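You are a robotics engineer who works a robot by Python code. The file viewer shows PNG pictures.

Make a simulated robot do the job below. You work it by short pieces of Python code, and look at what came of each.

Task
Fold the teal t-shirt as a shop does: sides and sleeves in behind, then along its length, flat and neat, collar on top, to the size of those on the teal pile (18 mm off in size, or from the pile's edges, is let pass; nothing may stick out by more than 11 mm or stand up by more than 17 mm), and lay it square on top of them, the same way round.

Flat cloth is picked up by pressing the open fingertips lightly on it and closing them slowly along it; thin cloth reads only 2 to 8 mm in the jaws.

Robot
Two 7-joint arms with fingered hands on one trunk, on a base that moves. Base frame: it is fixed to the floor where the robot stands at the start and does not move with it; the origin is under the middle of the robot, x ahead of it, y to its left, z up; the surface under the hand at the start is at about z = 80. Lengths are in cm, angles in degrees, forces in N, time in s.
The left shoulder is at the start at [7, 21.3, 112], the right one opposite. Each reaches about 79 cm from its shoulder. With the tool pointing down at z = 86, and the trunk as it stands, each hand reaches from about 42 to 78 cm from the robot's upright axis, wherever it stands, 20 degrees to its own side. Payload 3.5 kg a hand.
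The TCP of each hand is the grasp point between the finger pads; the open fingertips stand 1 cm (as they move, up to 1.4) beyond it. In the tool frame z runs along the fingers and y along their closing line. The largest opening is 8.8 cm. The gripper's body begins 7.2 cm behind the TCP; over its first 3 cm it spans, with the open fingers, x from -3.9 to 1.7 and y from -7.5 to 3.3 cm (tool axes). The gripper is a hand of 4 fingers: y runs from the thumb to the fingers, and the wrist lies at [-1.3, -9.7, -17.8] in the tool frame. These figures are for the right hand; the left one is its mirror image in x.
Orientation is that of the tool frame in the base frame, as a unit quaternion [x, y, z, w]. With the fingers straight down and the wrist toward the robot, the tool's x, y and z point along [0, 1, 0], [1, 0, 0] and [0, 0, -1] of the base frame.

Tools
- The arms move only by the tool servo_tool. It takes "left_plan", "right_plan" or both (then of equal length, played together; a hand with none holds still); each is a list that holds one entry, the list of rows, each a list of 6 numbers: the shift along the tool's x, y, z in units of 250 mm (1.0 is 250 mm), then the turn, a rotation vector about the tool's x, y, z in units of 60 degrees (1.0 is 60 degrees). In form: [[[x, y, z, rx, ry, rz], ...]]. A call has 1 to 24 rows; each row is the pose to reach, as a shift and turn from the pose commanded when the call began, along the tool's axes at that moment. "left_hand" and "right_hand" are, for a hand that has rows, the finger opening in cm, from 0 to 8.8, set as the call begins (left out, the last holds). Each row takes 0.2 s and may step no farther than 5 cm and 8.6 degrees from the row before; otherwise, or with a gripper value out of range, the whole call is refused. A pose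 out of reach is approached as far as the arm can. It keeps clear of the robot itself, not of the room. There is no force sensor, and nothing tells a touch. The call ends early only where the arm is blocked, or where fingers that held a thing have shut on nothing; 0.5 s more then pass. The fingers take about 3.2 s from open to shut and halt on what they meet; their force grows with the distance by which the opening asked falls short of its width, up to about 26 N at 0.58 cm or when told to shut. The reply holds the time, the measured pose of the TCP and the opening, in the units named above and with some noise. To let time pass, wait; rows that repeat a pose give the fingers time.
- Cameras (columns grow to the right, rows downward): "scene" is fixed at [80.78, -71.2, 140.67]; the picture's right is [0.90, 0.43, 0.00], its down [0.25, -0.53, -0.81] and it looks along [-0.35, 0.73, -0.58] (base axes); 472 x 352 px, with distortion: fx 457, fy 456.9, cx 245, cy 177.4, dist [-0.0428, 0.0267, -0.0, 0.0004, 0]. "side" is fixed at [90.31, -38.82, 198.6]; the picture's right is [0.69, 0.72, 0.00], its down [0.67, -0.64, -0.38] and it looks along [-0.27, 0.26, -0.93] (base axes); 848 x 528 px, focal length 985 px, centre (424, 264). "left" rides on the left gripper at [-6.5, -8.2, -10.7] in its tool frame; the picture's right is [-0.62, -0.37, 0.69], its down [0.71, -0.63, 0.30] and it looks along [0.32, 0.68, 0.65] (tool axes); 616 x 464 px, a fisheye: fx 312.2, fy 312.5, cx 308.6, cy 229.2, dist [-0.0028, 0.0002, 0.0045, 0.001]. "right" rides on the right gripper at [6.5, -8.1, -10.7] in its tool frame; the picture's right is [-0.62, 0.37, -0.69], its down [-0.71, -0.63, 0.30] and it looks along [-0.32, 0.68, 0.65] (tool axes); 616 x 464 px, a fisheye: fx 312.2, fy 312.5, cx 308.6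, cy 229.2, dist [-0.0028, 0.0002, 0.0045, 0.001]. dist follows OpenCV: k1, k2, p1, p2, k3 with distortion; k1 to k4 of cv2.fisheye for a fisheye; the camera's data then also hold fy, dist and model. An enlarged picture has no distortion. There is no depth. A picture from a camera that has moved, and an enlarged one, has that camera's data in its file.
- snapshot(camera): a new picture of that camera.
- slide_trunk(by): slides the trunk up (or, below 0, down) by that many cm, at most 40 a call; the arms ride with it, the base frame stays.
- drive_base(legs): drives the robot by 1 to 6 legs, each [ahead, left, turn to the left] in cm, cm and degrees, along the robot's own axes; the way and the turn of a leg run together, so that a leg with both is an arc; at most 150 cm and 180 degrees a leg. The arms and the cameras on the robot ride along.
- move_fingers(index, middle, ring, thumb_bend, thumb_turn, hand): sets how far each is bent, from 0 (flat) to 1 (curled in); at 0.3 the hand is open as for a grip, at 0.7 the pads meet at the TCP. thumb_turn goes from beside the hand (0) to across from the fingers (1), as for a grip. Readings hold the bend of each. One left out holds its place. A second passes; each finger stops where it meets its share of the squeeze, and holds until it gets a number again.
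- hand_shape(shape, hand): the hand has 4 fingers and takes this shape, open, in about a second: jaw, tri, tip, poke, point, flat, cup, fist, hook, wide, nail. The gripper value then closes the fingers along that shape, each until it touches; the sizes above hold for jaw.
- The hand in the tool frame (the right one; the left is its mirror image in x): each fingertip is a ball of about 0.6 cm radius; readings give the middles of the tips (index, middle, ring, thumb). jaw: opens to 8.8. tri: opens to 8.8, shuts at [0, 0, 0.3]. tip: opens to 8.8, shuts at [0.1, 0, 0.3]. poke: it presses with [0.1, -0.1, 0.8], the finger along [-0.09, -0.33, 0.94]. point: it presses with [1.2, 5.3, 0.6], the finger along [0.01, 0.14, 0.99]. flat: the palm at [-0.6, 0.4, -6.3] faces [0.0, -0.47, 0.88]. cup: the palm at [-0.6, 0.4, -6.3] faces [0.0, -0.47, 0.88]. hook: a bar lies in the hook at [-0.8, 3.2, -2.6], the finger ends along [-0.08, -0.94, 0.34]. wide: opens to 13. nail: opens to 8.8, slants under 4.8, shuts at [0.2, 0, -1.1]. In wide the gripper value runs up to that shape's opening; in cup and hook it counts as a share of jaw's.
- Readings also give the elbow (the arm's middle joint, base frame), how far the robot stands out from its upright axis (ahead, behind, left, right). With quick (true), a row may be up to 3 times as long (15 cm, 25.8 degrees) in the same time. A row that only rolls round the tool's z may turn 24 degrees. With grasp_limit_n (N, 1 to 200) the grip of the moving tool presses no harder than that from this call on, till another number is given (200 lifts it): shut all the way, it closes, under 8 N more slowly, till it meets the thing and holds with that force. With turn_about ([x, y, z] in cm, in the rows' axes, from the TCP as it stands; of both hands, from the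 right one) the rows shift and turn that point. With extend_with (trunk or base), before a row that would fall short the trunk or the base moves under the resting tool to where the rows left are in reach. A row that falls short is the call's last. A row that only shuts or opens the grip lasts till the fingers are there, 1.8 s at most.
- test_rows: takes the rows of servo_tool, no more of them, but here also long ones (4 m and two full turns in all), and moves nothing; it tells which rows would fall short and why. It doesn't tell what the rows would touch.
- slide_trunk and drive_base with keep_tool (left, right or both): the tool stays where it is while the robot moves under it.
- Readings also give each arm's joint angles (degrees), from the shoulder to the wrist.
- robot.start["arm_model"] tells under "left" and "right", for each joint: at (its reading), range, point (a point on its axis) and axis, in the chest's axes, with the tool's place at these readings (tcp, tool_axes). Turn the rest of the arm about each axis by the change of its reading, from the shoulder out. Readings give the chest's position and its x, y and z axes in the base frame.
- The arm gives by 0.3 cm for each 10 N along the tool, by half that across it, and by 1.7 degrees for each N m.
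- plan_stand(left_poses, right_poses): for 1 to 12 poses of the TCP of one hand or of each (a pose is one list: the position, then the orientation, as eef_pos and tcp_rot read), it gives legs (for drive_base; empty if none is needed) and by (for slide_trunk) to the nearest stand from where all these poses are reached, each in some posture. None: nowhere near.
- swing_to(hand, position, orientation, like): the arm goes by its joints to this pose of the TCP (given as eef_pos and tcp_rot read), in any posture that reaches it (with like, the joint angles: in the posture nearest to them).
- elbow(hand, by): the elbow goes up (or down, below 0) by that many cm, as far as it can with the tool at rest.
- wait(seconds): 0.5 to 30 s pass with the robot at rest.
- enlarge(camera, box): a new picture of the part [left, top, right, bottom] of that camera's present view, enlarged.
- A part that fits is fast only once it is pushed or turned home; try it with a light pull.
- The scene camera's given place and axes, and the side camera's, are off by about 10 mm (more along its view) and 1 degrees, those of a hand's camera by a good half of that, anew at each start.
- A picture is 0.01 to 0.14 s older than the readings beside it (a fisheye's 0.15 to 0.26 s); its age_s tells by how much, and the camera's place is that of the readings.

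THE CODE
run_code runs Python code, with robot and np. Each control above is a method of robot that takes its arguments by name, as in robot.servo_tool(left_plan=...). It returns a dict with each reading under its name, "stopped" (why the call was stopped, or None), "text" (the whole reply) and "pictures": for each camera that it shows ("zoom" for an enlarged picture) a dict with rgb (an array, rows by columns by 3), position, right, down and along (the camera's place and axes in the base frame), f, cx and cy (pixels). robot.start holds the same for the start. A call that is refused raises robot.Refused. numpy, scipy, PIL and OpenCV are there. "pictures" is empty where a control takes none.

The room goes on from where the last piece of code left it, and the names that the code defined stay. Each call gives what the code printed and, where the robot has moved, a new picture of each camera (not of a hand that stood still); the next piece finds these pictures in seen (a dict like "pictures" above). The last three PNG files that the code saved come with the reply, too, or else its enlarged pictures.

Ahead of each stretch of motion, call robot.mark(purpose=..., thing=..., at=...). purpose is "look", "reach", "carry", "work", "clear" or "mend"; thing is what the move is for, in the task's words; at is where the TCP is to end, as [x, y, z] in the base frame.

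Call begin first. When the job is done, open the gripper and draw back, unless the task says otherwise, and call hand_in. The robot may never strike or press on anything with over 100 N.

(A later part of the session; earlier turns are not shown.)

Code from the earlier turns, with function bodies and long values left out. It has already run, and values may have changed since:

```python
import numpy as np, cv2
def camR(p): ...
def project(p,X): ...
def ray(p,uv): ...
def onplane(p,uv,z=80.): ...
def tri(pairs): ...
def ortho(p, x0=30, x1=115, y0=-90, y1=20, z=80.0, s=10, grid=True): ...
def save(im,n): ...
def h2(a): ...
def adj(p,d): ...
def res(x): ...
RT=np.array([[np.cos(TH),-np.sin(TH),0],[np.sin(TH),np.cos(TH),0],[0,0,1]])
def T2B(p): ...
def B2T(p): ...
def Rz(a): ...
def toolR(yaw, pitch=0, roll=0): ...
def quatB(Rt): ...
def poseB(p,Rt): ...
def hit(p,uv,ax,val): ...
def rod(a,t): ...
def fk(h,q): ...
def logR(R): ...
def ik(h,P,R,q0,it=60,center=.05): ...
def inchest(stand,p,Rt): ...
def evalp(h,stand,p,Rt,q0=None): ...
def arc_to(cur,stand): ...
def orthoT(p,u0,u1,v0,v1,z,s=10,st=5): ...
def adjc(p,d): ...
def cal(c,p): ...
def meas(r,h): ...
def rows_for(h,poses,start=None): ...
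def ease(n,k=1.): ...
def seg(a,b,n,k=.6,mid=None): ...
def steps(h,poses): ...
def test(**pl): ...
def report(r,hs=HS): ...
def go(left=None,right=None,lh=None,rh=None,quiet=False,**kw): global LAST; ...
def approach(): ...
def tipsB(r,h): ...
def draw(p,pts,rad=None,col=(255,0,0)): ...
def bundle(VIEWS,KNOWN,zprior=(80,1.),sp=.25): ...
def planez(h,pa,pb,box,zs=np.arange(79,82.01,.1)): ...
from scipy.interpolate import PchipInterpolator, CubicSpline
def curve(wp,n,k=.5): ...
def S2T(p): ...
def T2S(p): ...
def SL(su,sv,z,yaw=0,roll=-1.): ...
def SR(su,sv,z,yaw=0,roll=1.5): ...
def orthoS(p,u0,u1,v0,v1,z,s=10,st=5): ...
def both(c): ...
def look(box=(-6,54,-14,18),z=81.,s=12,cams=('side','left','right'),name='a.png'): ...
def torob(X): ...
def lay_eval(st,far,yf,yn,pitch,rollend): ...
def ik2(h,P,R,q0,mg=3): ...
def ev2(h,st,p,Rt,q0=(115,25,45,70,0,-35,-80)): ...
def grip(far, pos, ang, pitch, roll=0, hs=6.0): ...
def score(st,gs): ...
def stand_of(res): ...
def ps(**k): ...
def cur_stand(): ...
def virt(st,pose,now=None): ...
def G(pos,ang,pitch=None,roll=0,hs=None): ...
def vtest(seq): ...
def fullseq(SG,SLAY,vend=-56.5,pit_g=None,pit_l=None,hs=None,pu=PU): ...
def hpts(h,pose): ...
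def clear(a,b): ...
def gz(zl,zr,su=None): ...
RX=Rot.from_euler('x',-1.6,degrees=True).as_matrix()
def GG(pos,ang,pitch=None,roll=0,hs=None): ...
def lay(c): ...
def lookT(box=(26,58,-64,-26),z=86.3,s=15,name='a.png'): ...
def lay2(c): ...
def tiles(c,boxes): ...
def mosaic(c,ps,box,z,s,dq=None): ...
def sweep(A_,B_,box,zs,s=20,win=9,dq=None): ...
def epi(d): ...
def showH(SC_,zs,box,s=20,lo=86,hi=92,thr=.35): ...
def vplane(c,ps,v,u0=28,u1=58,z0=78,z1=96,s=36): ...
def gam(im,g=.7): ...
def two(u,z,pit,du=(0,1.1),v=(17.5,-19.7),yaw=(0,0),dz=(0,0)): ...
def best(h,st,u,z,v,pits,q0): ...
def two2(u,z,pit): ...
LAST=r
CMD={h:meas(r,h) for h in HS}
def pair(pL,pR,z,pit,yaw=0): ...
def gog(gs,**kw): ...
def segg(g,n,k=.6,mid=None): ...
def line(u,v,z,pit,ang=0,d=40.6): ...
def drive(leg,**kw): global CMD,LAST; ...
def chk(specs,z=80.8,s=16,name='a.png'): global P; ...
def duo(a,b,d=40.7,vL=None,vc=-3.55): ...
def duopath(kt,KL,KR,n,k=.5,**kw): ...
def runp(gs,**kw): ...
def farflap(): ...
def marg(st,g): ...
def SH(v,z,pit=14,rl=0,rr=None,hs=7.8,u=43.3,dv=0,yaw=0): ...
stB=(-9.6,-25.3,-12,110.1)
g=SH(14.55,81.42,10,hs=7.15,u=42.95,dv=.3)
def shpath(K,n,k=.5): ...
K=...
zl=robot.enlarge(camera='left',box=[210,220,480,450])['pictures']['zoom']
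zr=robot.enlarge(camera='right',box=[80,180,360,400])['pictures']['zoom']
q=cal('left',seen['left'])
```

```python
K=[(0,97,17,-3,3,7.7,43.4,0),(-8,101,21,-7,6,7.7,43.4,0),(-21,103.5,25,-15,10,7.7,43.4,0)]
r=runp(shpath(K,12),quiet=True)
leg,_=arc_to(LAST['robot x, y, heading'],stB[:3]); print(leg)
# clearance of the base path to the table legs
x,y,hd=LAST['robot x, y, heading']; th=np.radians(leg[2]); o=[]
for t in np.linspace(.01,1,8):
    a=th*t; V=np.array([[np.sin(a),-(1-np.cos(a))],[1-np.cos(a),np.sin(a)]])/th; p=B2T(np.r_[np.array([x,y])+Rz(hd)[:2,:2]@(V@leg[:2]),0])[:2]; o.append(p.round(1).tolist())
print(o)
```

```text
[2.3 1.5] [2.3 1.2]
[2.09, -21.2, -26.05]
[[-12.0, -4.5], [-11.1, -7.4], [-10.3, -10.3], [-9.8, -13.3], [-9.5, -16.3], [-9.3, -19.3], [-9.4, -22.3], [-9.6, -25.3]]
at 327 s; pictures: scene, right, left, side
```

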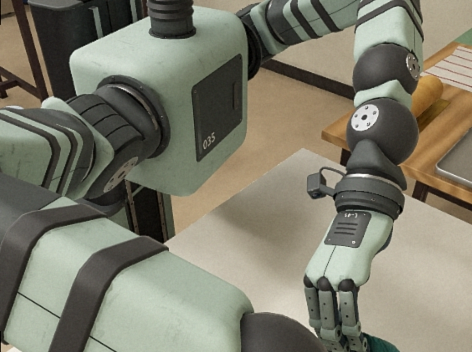

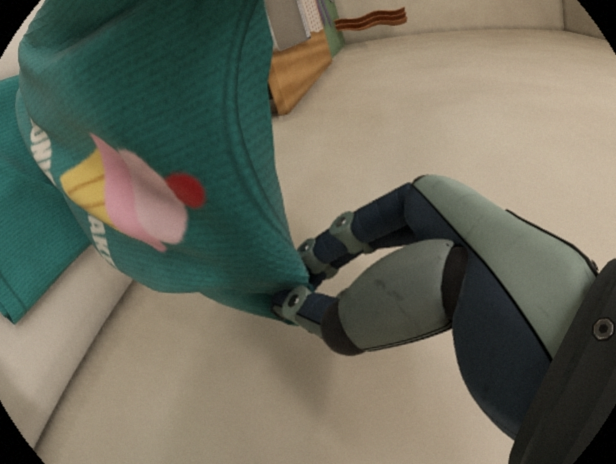

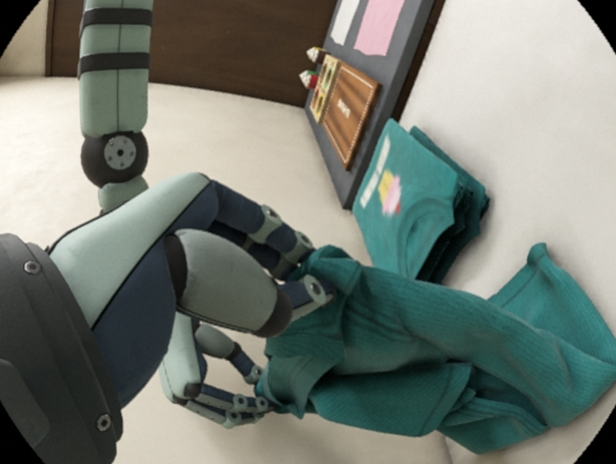

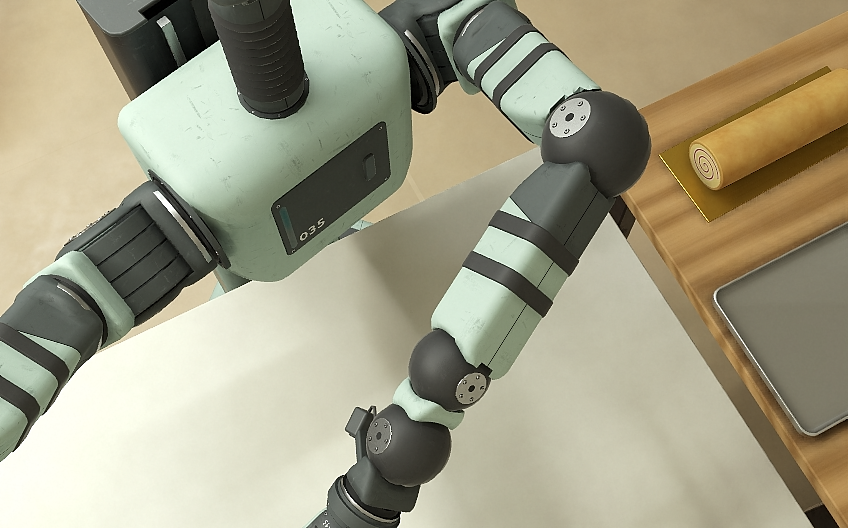

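```python
leg,_=arc_to(LAST['robot x, y, heading'],(-10,-25.3,-12))
r=drive(leg,keep_tool='both')
report(r)
```

```text
None t 333.4 [ -9.63 -24.91 -12.35 110.15] {'left': (array([ 35.7, -21.1, 103.4]), 0.4), 'right': (array([ 51.2, -21.1, 103.3]), 0.15)}
left p [ 35.73 -21.06 103.41] err [0. 0. 0.] rot err [0. 0. 0.] gap 0.4 bend [0.68, 0.7, 0.71, 0.67, 1.0] 
   tips [[-0.44, 0.85, 0.31], [0.99, 0.7, 0.24], [2.27, 0.33, 0.13], [-0.05, -0.58, 0.12]] q [145.7, 67.7, 50.5, 133.1, 28.0, -8.6, -97.1]
right p [ 51.17 -21.15 103.34] err [0. 0. 0.] rot err [0. 0. 0.] gap 0.15 bend [0.68, 0.68, 0.72, 0.66, 1.0] 
   tips [[0.54, 0.64, 0.41], [-0.49, 0.7, 0.44], [-2.34, -0.1, 0.05], [0.11, -1.0, 0.22]] q [118.8, -4.3, 50.4, 57.8, -3.2, -36.3, -86.5]
at 334 s; pictures: scene, side
```

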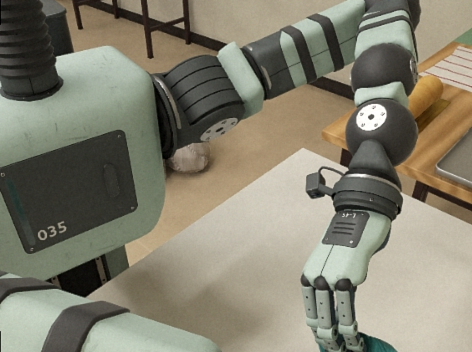

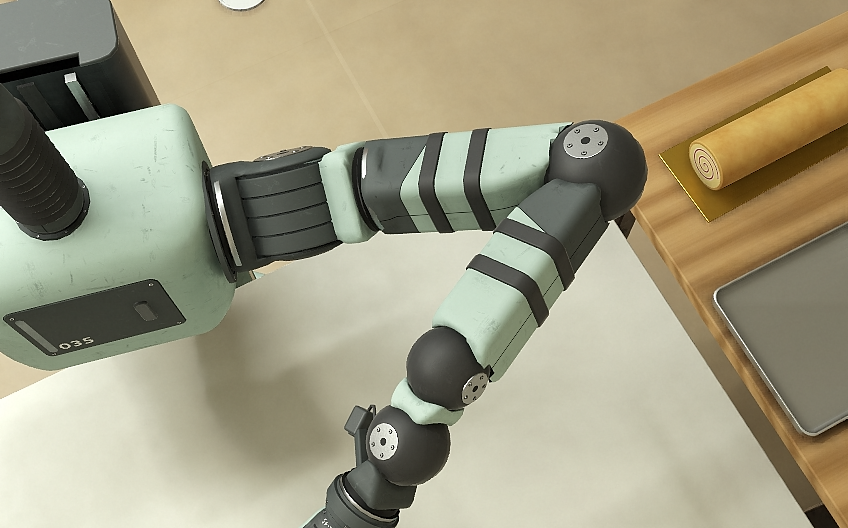

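```python
K=[(-21.1,103.4,25,-15,10,7.7,43.45,0),(-33,107,25,-12,2,7.7,43.5,0),(-46,111,27,-17,-10,7.7,43.6,0)]
r=runp(shpath(K,13))
zl=robot.enlarge(camera='left',box=[380,250,616,464])['pictures']['zoom']; save(gam(zl['rgb'],.7),'a.png')
zr=robot.enlarge(camera='right',box=[0,20,240,300])['pictures']['zoom']; save(gam(zr['rgb'],.7),'b.png')
```

```text
[2.6 1.1] [2.6 2.1]
t 337.4 chest z 110.14
left p [ 35.85 -46.13 110.96] err [-0.05 -0.13 -0.04] rot err [ 0.4  0.2 -0.4] gap 0.4 bend [0.68, 0.69, 0.71, 0.67, 1.0] 
   tips [[-0.44, 0.85, 0.31], [0.99, 0.7, 0.24], [2.27, 0.33, 0.13], [-0.05, -0.58, 0.12]] q [138.4, 16.5, 66.4, 105.3, 22.3, 1.1, -68.5]
right p [ 51.16 -46.07 111.  ] err [-0.14 -0.07  0.  ] rot err [ 0.2 -0.  -0. ] gap 0.04 bend [0.69, 0.69, 0.72, 0.67, 1.0] 
   tips [[0.54, 0.64, 0.41], [-0.51, 0.6, 0.4], [-2.34, -0.1, 0.05], [0.11, -1.0, 0.22]] q [132.3, 9.1, 30.2, 53.1, -6.5, -62.6, -97.8]
at 338 s; pictures: scene, right, left, side, a.png, b.png
```

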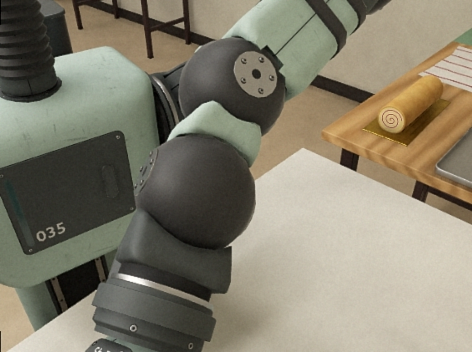

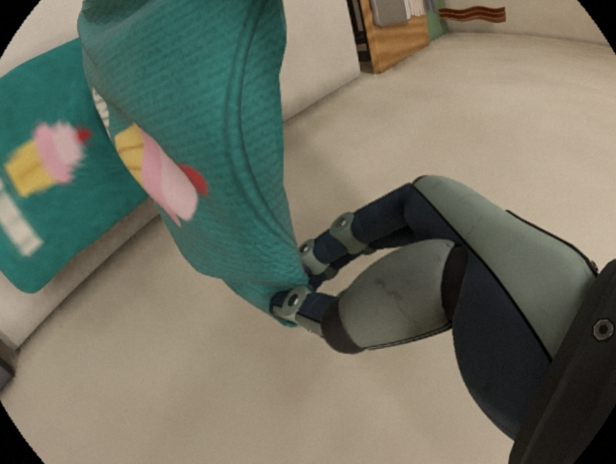

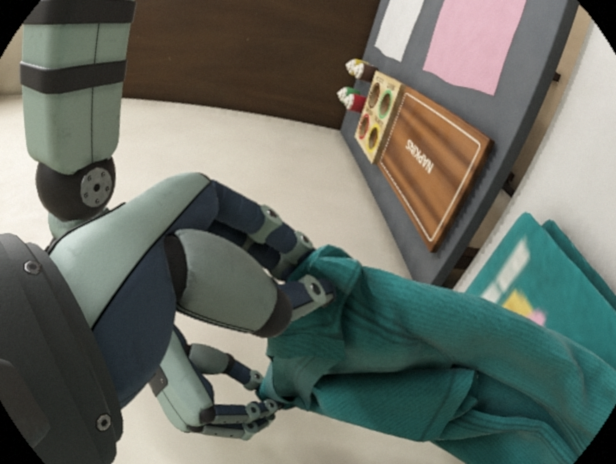

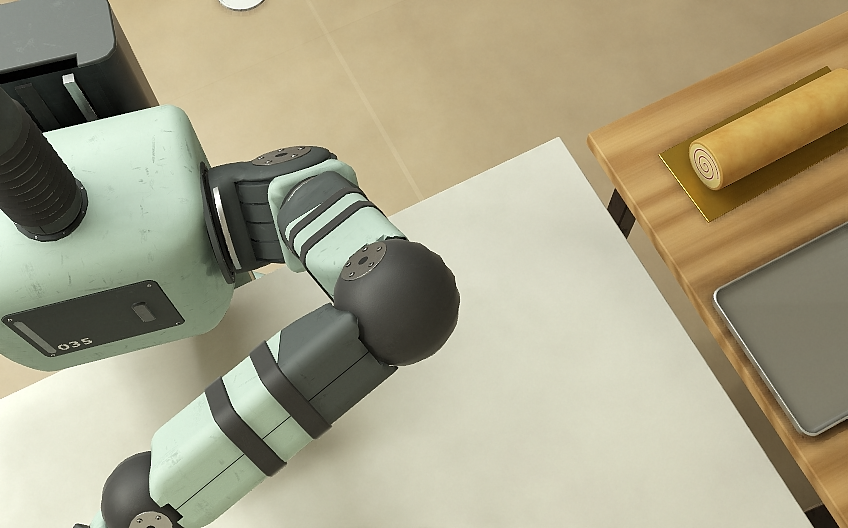

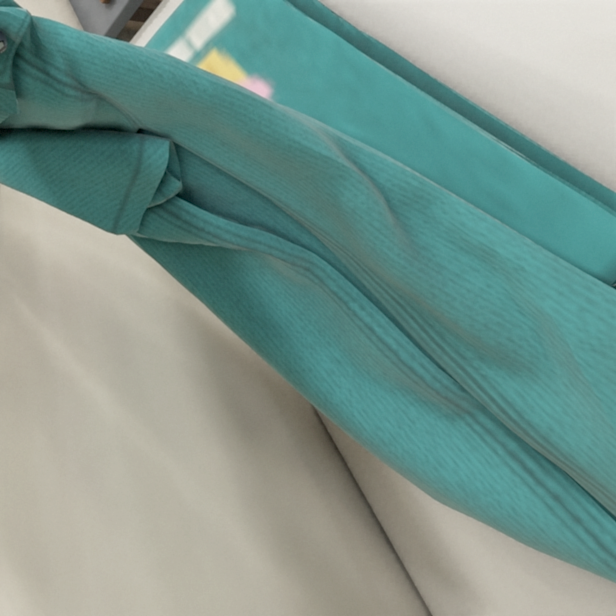

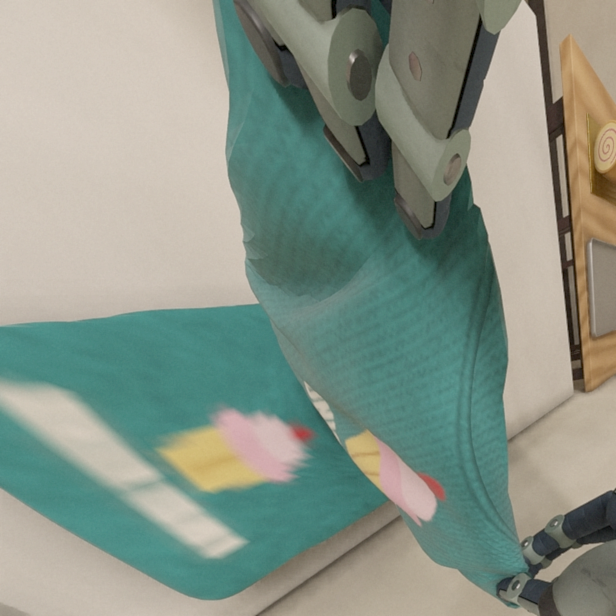

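```python
K=[(-46,111,27,-17,-10,7.7,43.6,0),(-53,112,29,-19,-17,7.7,43.6,0),(-59,112.3,32,-20,-24,7.7,43.6,0)]
r=runp(shpath(K,9))
zl=robot.enlarge(camera='left',box=[380,250,616,464])['pictures']['zoom']; save(gam(zl['rgb'],.7),'a.png')
zr=robot.enlarge(camera='right',box=[60,0,360,280])['pictures']['zoom']; save(gam(zr['rgb'],.7),'b.png')
for c,z_ in (('left',zl),('right',zr)): print(c,B2T(cal(c,z_)['position']).round(1))
```

```text
[1.9 0.9] [1.9 2.1]
t 339.9 chest z 110.21
left p [ 35.81 -59.19 112.21] err [-0.09 -0.19 -0.09] rot err [0.2 0.1 0.1] gap 0.38 bend [0.67, 0.69, 0.71, 0.67, 1.0] 
   tips [[-0.44, 0.85, 0.31], [0.99, 0.7, 0.24], [2.27, 0.33, 0.13], [-0.05, -0.58, 0.12]] q [134.6, -7.5, 68.5, 80.6, 23.7, 3.8, -65.4]
right p [ 51.1  -59.17 112.28] err [-0.2  -0.17 -0.02] rot err [ 0.3  0.1 -0. ] gap 0.02 bend [0.7, 0.7, 0.72, 0.67, 1.0] 
   tips [[0.54, 0.64, 0.41], [-0.53, 0.62, 0.35], [-2.34, -0.1, 0.05], [0.11, -1.0, 0.22]] q [133.7, 11.9, 14.6, 46.8, -11.7, -67.4, -109.4]
left [ 24.6 -48.9 114.5]
right [ 40.3 -64.4 120.5]
at 341 s; pictures: scene, right, left, side, a.png, b.png
```

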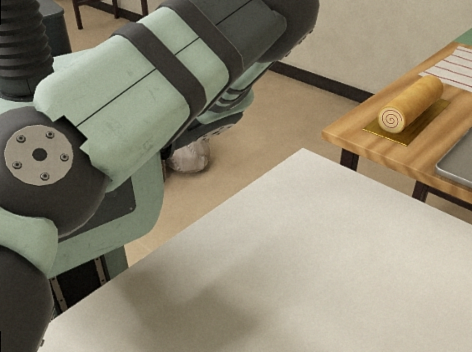

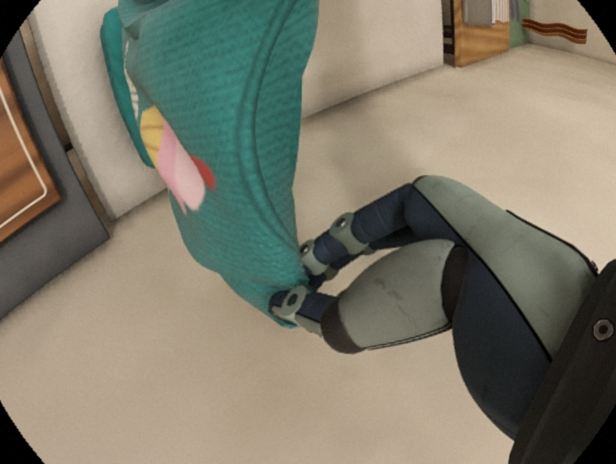

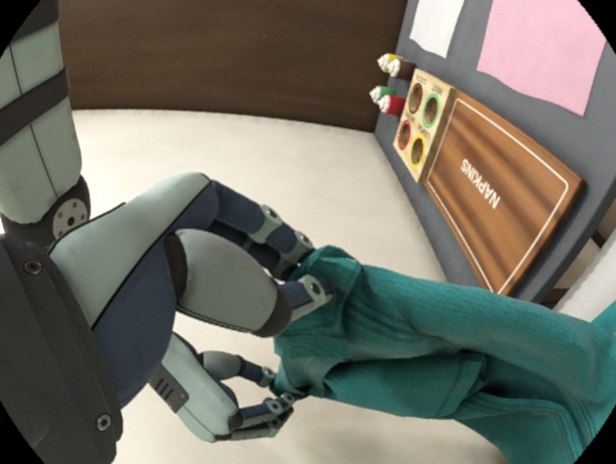

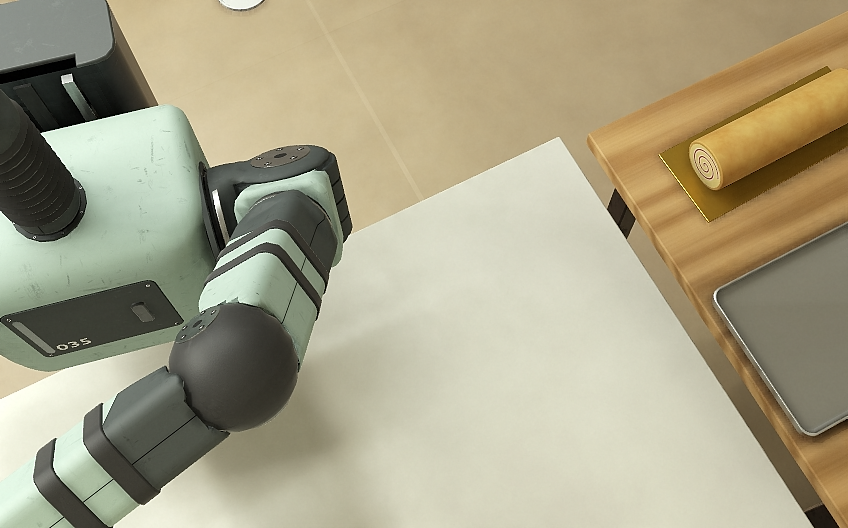

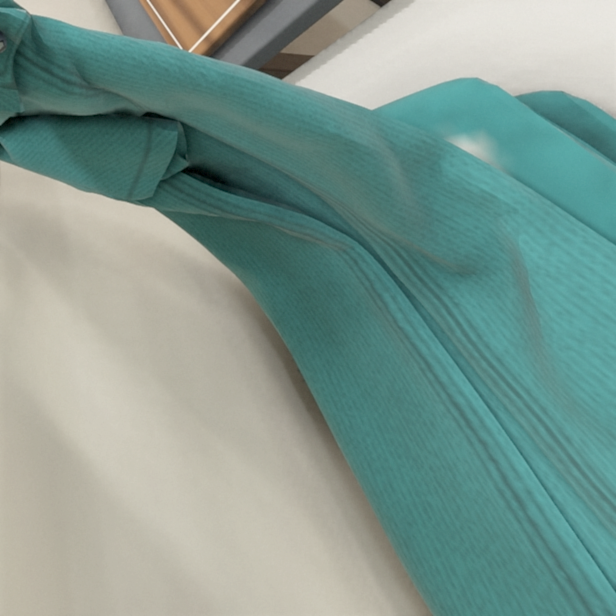

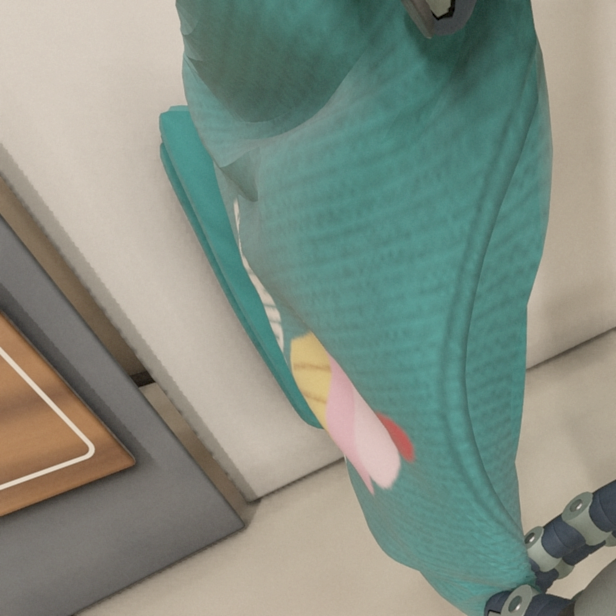

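```python
def camat(h,pose):
    q=cal(h,seen[h]); p0,R0_=meas(LAST,h); M=RT@pose[1]@R0_.T@RT.T; o=dict(q)
    o['position']=T2B(pose[0]+pose[1]@R0_.T@(B2T(q['position'])-p0))
    for a in('right','down','along'): o[a]=M@np.asarray(q[a])
    return o
tg=T2B(np.array([[34,-34,86.5],[43,-34,86.5],[53,-34,86.5],[34,-30,81],[34,-45,86.5]]))
st=cur_stand(); ql0=np.array(LAST['left_joint angles'])
for yaw,pit,rl in ((-90,32,-20),(-90,20,0),(-90,10,0),(-70,25,-5),(-65,20,0),(-55,20,0),(-60,10,0),(-50,25,-10),(-45,20,-10)):
    pose=(CMD['left'][0],toolR(yaw,pit,rl)@RX); uv=project(camat('left',pose),tg)
    print((yaw,pit,rl),uv.round().astype(int).tolist(),'marg',round(ev2('left',st,*pose,q0=ql0)[1]),'clear',round(clear(pose,CMD['right']),1))
```

```text
(-90, 32, -20) [[783, 579], [652, 592], [557, 591], [819, 591], [709, 422]] marg 19 clear 2.2
(-90, 20, 0) [[679, 437], [602, 482], [529, 512], [696, 440], [618, 351]] marg -1 clear 1.7
(-90, 10, 0) [[639, 462], [563, 505], [490, 535], [653, 467], [585, 381]] marg -1 clear 1.1
(-70, 25, -5) [[624, 547], [539, 542], [470, 532], [643, 554], [613, 433]] marg 6 clear 1.7
(-65, 20, 0) [[586, 526], [509, 521], [444, 510], [601, 532], [581, 425]] marg -1 clear 1.7
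(-55, 20, 0) [[541, 543], [473, 522], [415, 499], [555, 549], [557, 447]] marg -1 clear 2.1
(-60, 10, 0) [[524, 530], [453, 519], [390, 505], [536, 536], [529, 438]] marg -1 clear 2.2
(-50, 25, -10) [[495, 607], [435, 564], [387, 526], [510, 619], [539, 510]] marg 5 clear 2.4
(-45, 20, -10) [[456, 594], [402, 551], [357, 511], [468, 605], [504, 508]] marg 3 clear 2.2
at 341 s; pictures: none, as the robot has not moved
```

```python
def onU(q,uv,u):
    o=B2T(q['position']); d=RT.T@ray(q,uv)[0]; return o+d*(u-o[0])/d[0]
q=cal('left',zl)
print('near edge'); 
for u in (34.5,36):
    print([onU(q,a,u).round(1).tolist()[1:] for a in ((25,15),(130,42),(250,72),(370,108),(450,148),(530,192),(612,232))])
print('far edge')
for u in (51,52.5):
    print([onU(q,a,u).round(1).tolist()[1:] for a in ((160,212),(210,248),(255,300),(300,375),(345,455),(390,540),(432,612))])
print('seam')
print([B2T(onplane(q,a,87.8)[0]).round(1).tolist() for a in ((360,255),(430,335),(520,460),(612,585))])
print('pile corner',B2T(onplane(q,(475,78),86.3)[0]).round(1))
q=cal('right',zr)
for a in ((165,112),(190,105),(318,428),(283,352),(237,205),(550,160),(528,330)): print(a,B2T(onplane(q,a,86.5)[0]).round(1))
zl4=robot.enlarge(camera='left',box=[500,330,616,464])['pictures']['zoom']
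save(np.hstack([orthoT(cal('left',zl),28,58,-64,-30,87.5,16),orthoT(cal('left',zl4),28,58,-64,-30,87.5,16)]),'a.png')
```

```text
near edge
[[-59.1, 110.5], [-58.0, 105.5], [-56.8, 100.0], [-55.4, 95.1], [-53.8, 93.1], [-52.3, 91.7], [-51.1, 90.1]]
[[-60.6, 109.9], [-59.3, 104.2], [-58.0, 97.8], [-56.4, 92.2], [-54.5, 89.9], [-52.8, 88.2], [-51.5, 86.4]]
far edge
[[-55.5, 95.8], [-53.3, 92.8], [-50.7, 91.3], [-47.6, 90.8], [-45.0, 90.6], [-42.8, 90.5], [-41.3, 90.3]]
[[-55.8, 94.7], [-53.6, 91.6], [-50.8, 89.9], [-47.5, 89.4], [-44.8, 89.2], [-42.5, 89.2], [-40.9, 88.9]]
seam
[[45.0, -52.1, 87.8], [44.6, -49.0, 87.8], [44.8, -45.5, 87.8], [44.9, -43.1, 87.8]]
pile corner [ 34.2 -57.4  86.3]
(165, 112) [ 33.7 -56.6  86.5]
(190, 105) [ 33.5 -55.3  86.5]
(318, 428) [ 51.7 -57.5  86.5]
(283, 352) [ 45.9 -57.1  86.5]
(237, 205) [ 37.8 -55.4  86.5]
(550, 160) [ 37.6 -27.3  86.5]
(528, 330) [ 51.1 -33.5  86.5]
at 342 s; pictures: a.png
```

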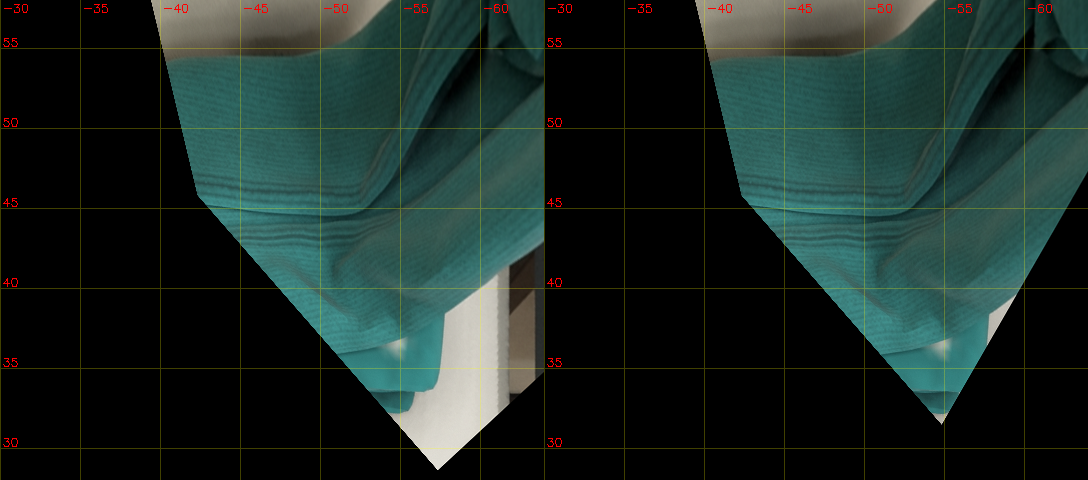

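```python
K=[(-59,112.3,32,-20,-24,7.7,43.6,0),(-60.2,108.5,30,-20,-20,7.7,43.5,0),(-58.8,105.3,27,-16,-14,7.7,43.5,0),(-53.5,102.3,22,-4,-4,7.7,43.55,0),(-48,98,18,9,4,7.7,43.6,0)]
robot.mark(purpose='work',thing='teal t-shirt',at=[float(x) for x in T2B([51.3,-41,90])])
r=runp(shpath(K,15))
zl=robot.enlarge(camera='left',box=[340,200,616,464])['pictures']['zoom']; save(gam(zl['rgb'],.7),'a.png')
zr=robot.enlarge(camera='right',box=[0,0,300,330])['pictures']['zoom']; save(gam(zr['rgb'],.7),'b.png')
save(np.hstack([orthoT(cal('left',zl),28,58,-64,-28,87.3,16),orthoT(cal('right',zr),28,58,-64,-28,87.3,16)]),'c.png')
for c,z_ in (('left',zl),('right',zr)): print(c,B2T(cal(c,z_)['position']).round(1))
```

```text
[1.8 4. ] [1.8 3.4]
t 345.8 chest z 110.22
left p [ 35.89 -48.16  97.97] err [-0.01 -0.16 -0.03] rot err [ 0.3  0.1 -0.2] gap 0.0 bend [0.68, 0.7, 0.71, 0.68, 1.0] 
   tips [[-0.51, 0.8, 0.3], [1.11, 0.53, 0.28], [2.32, 0.11, -0.01], [-0.08, -0.77, 0.2]] q [130.1, -5.3, 60.1, 85.5, 32.6, -17.2, -70.0]
right p [ 51.19 -48.15  97.95] err [-0.11 -0.15 -0.05] rot err [-0.   0.1 -0.2] gap 0.0 bend [0.67, 0.69, 0.72, 0.67, 1.0] 
   tips [[0.54, 0.64, 0.41], [-0.5, 0.63, 0.36], [-2.34, -0.1, 0.05], [-0.04, -0.86, 0.21]] q [113.1, 16.8, 35.9, 49.6, -13.4, -62.3, -96.8]
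left [ 26.4 -40.7 107.5]
right [ 41.9 -56.7 105.3]
at 346 s; pictures: scene, right, left, side, a.png, b.png, c.png
```

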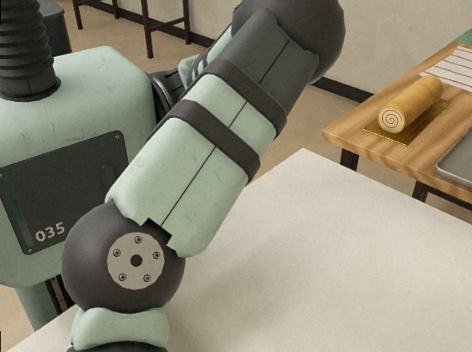

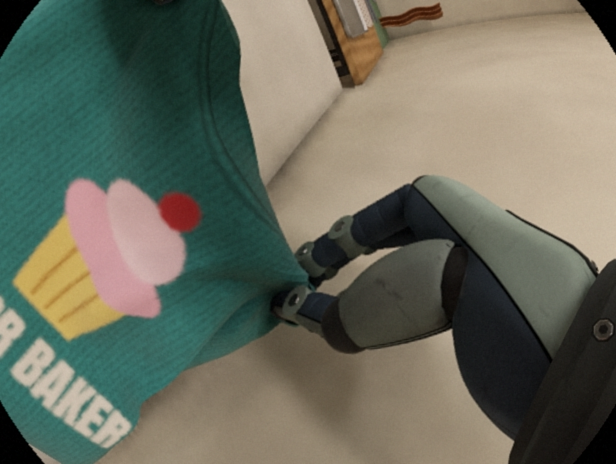

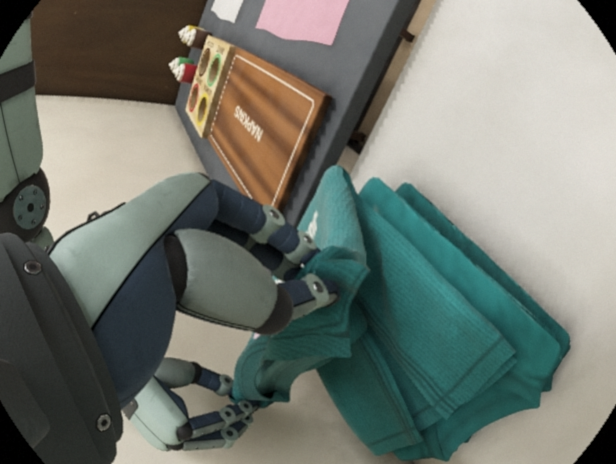

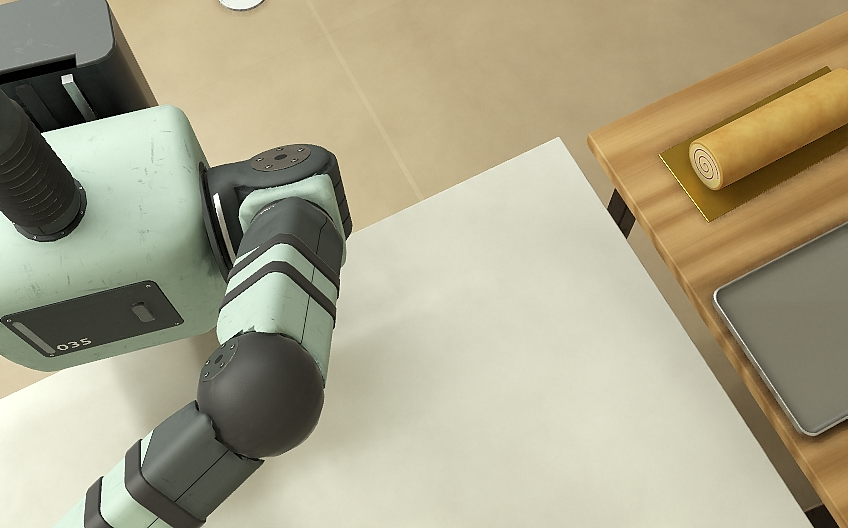

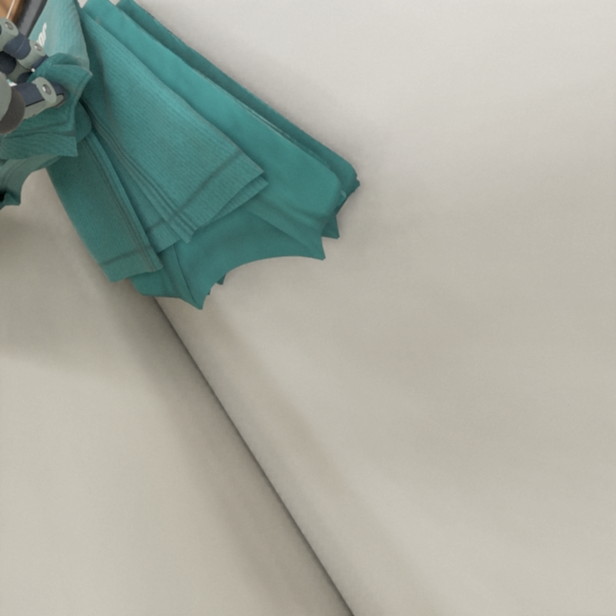

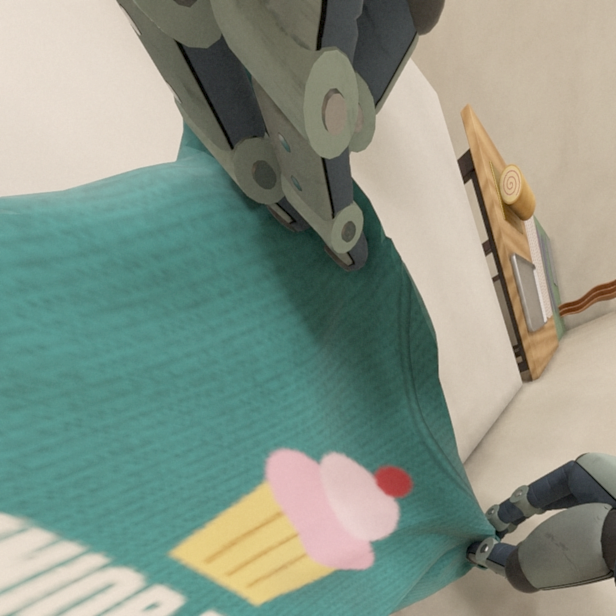

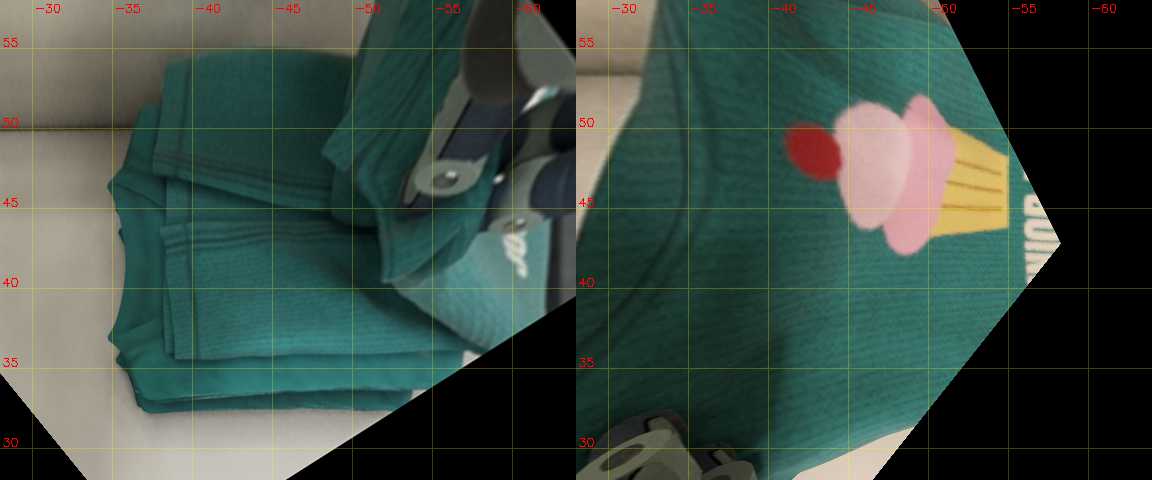

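```python
K=[(-48,98,18,9,4,7.7,43.6,0),(-45.5,98.2,15,11,6,7.7,43.1,0),(-43.5,97.8,11,13,8,7.7,41.6,0)]
r=runp(shpath(K,8))
def pileview(z=87.3,name='a.png'):
    global zl,zr
    zl=robot.enlarge(camera='left',box=[280,140,600,464])['pictures']['zoom']
    save(np.hstack([gam(zl['rgb'],.7),cv2.resize(gam(orthoT(cal('left',zl),28,58,-64,-28,z,20),.7),(739,616))]),name)
pileview()
```

```text
[0.8 1.4] [0.8 1.4]
t 347.9 chest z 110.22
left p [ 33.84 -43.67  97.78] err [-0.06 -0.17 -0.02] rot err [ 0.1  0.2 -0.1] gap 0.0 bend [0.69, 0.7, 0.71, 0.68, 1.0] 
   tips [[-0.46, 0.71, 0.23], [1.23, 0.5, 0.22], [2.28, -0.05, 0.12], [-0.08, -0.77, 0.2]] q [132.0, 0.4, 60.4, 92.2, 34.3, -23.0, -67.5]
right p [ 49.19 -43.58  97.8 ] err [-0.11 -0.08  0.  ] rot err [ 0.1  0.1 -0.1] gap 0.0 bend [0.67, 0.68, 0.72, 0.67, 1.0] 
   tips [[0.54, 0.64, 0.41], [-0.5, 0.63, 0.36], [-2.34, -0.1, 0.05], [-0.04, -0.86, 0.21]] q [112.7, 15.6, 40.1, 53.1, -12.1, -63.4, -91.1]
at 348 s; pictures: scene, right, left, side, a.png
```

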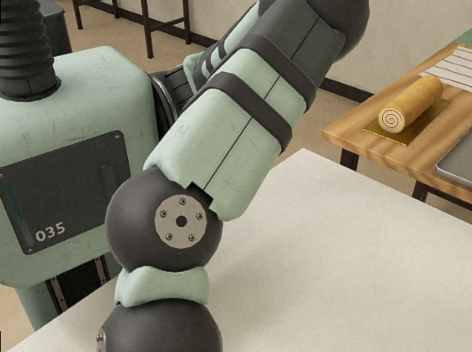

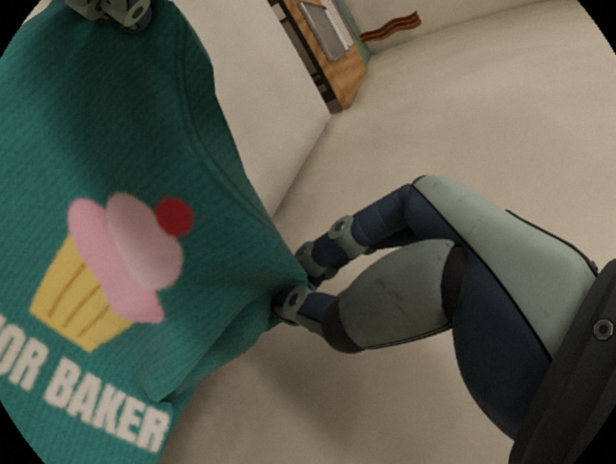

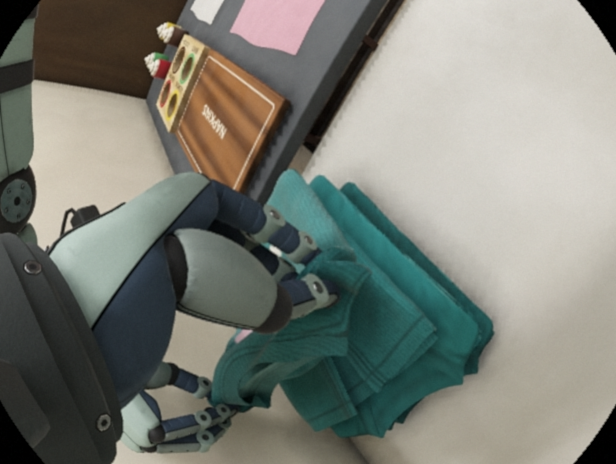

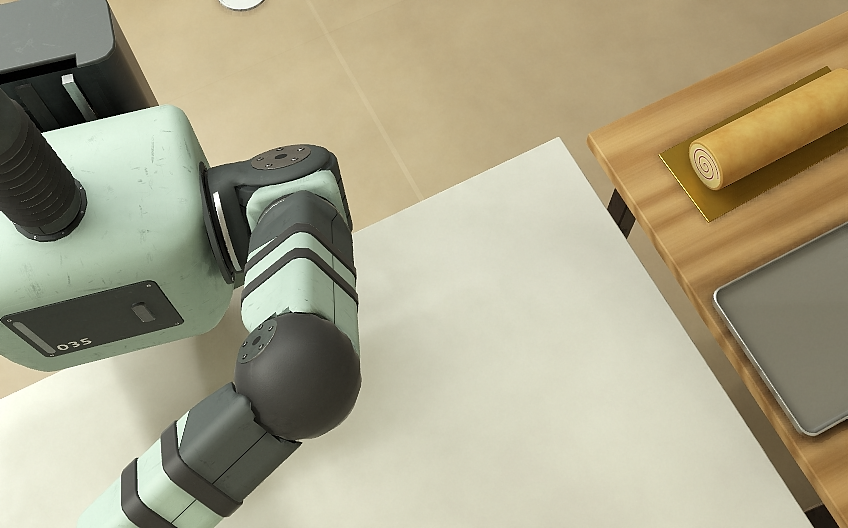

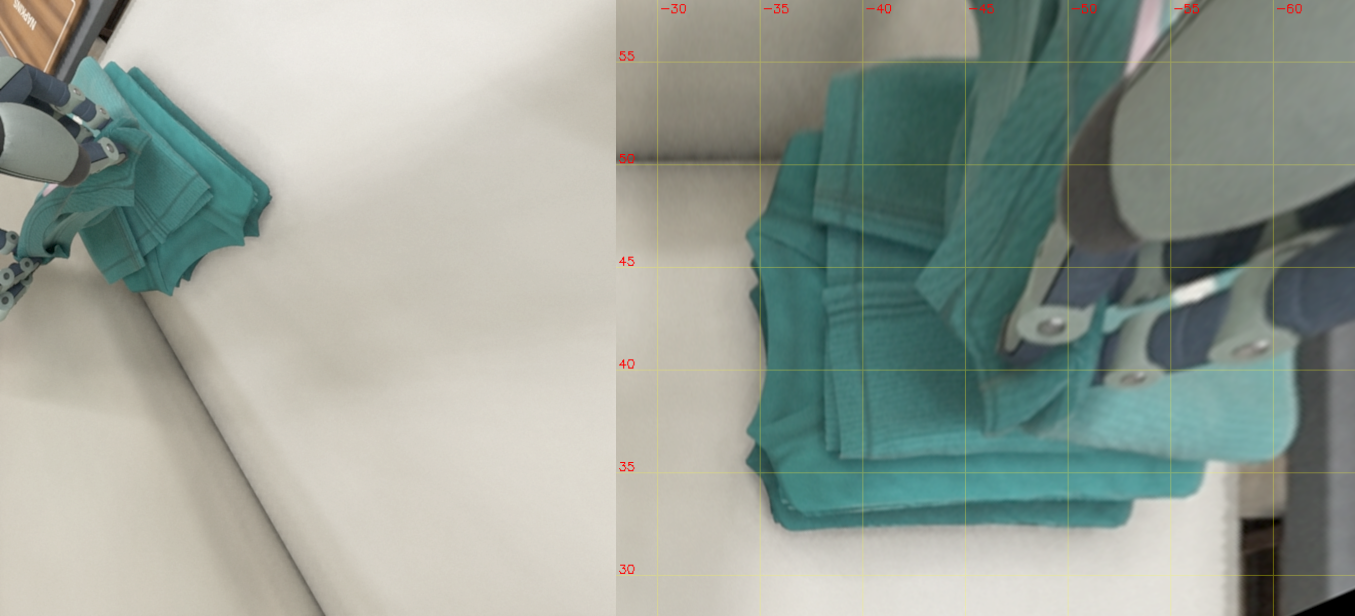

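```python
K=[(-43.5,97.8,11,13,8,7.7,41.6,0),(-43.3,95.8,10,13,9,7.7,43.7,0),(-42,92.8,9,13,10,7.7,44.3,0),(-41.0,90.4,8,12,10,7.7,44.3,0)]
r=runp(shpath(K,10))
zl=robot.enlarge(camera='left',box=[170,90,470,464])['pictures']['zoom']; save(gam(zl['rgb'],.7),'a.png')
zr=robot.enlarge(camera='right',box=[0,0,330,464])['pictures']['zoom']; save(gam(zr['rgb'],.7),'b.png')
```

```text
[1.1 0.4] [1.1 0.5]
t 351.4 chest z 110.24
left p [ 36.55 -41.12  90.36] err [-0.05 -0.12 -0.04] rot err [ 0.3 -0.1 -0.3] gap 0.0 bend [0.69, 0.7, 0.71, 0.68, 1.0] 
   tips [[-0.46, 0.71, 0.23], [1.23, 0.5, 0.22], [2.28, -0.05, 0.12], [-0.08, -0.77, 0.2]] q [122.9, 3.4, 53.4, 92.4, 28.4, -17.6, -72.4]
right p [ 51.94 -41.1   90.41] err [-0.06 -0.1   0.01] rot err [ 0.2 -0.2  0.1] gap 0.0 bend [0.67, 0.68, 0.72, 0.67, 1.0] 
   tips [[0.54, 0.64, 0.41], [-0.5, 0.63, 0.36], [-2.34, -0.1, 0.05], [-0.04, -0.86, 0.21]] q [94.0, 4.7, 45.8, 26.0, -10.9, -72.8, -93.5]
at 351 s; pictures: scene, right, left, side, a.png, b.png
```

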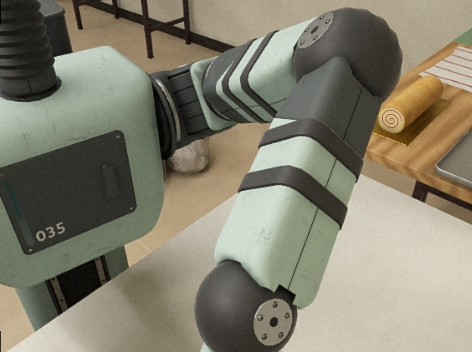

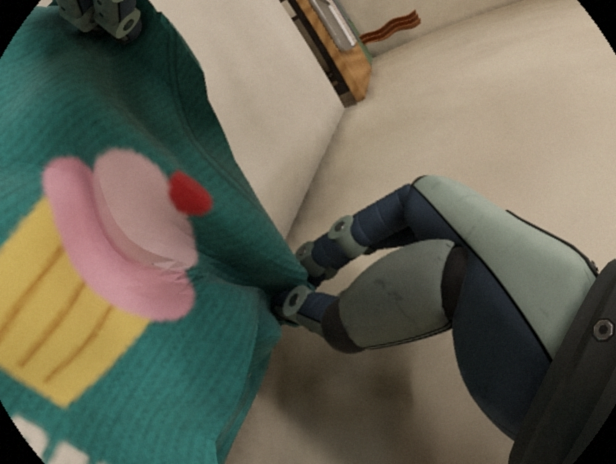

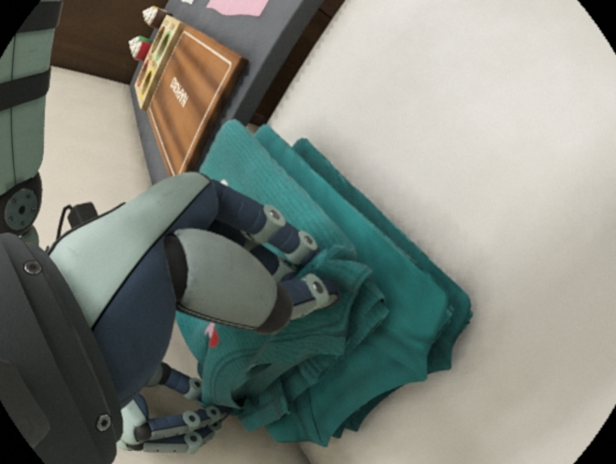

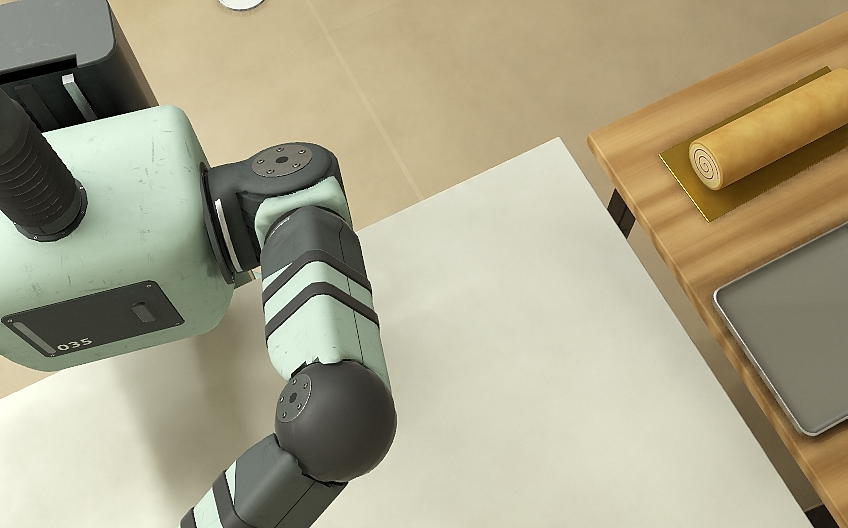

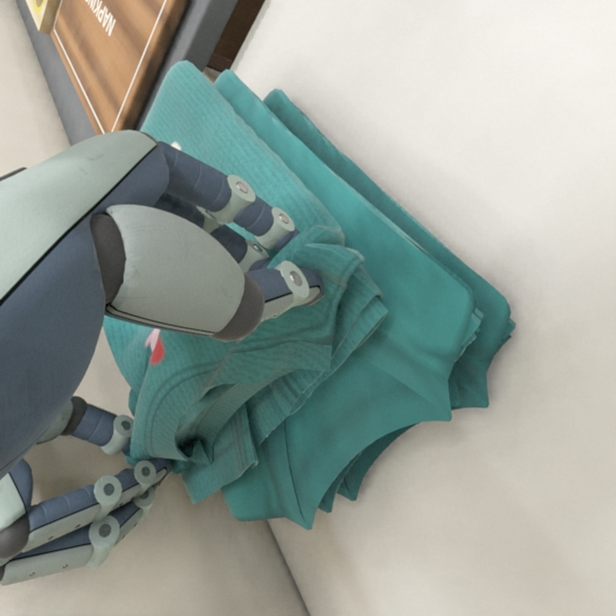

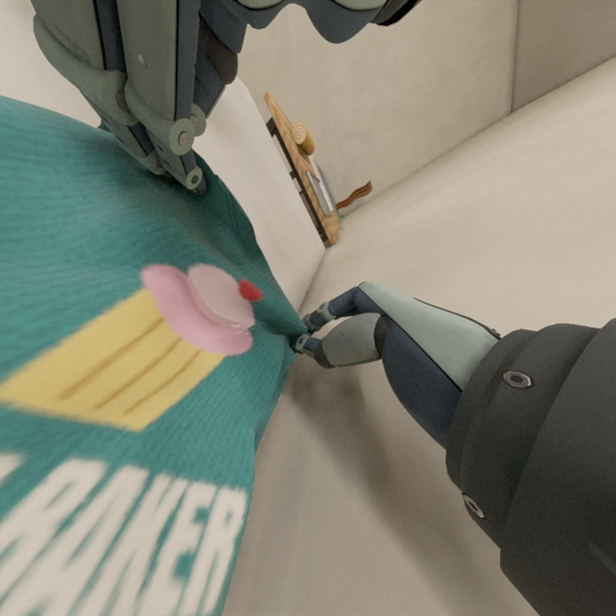

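```python
K=[(-41.0,90.4,8,12,10,7.7,44.3,0),(-41.0,88.9,12,2,2,7.7,44.3,0)]
r=runp(shpath(K,5))
robot.mark(purpose='clear',thing='teal t-shirt',at=[float(x) for x in T2B([52,-38.5,96])])
K=[(-41.0,88.9,12,2,2,7.7,44.3,0),(-38.5,88.9,12,0,0,7.7,44.3,0)]
r=runp(shpath(K,9,0),lh=4.6,rh=4.6)
```

```text
[0.4 2.7] [0.4 2.3]
t 353.6 chest z 110.22
left p [ 36.58 -41.13  88.93] err [-0.02 -0.13  0.03] rot err [ 0.3 -0.1  0.1] gap 0.0 bend [0.68, 0.7, 0.71, 0.69, 1.0] 
   tips [[-0.55, 0.79, 0.36], [1.23, 0.5, 0.22], [2.28, -0.05, 0.12], [-0.09, -0.69, 0.15]] q [119.8, 10.5, 52.4, 101.1, 20.2, -3.3, -75.9]
right p [ 51.78 -41.05  89.04] err [-0.22 -0.05  0.14] rot err [-0.2 -0.  -0.1] gap 0.0 bend [0.67, 0.68, 0.72, 0.67, 1.0] 
   tips [[0.54, 0.64, 0.41], [-0.5, 0.63, 0.36], [-2.34, -0.1, 0.05], [-0.04, -0.86, 0.21]] q [101.9, 5.4, 35.1, 41.2, -12.6, -59.3, -93.4]
[0.3 0.2] [0.3 0.2]
t 356.4 chest z 110.25
left p [ 36.65 -38.61  88.87] err [ 0.05 -0.11 -0.03] rot err [ 0.1 -0.  -0. ] gap 4.6 bend [0.49, 0.48, 0.49, 0.49, 1.0] 
   tips [[-0.55, 2.86, 0.4], [0.92, 2.99, 0.42], [2.27, 2.84, 0.01], [0.03, -2.93, 0.23]] q [119.5, 16.9, 51.8, 106.2, 18.5, -1.1, -79.4]
right p [ 51.91 -38.6   88.92] err [-0.09 -0.1   0.02] rot err [ 0.   0.1 -0. ] gap 4.66 bend [0.49, 0.49, 0.49, 0.49, 1.0] 
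   tips [[0.48, 2.81, 0.44], [-0.9, 2.97, 0.26], [-2.28, 2.88, 0.08], [-0.04, -2.94, 0.2]] q [102.9, 2.1, 34.1, 42.2, -11.3, -57.0, -91.9]
at 356 s; pictures: scene, right, left, side
```

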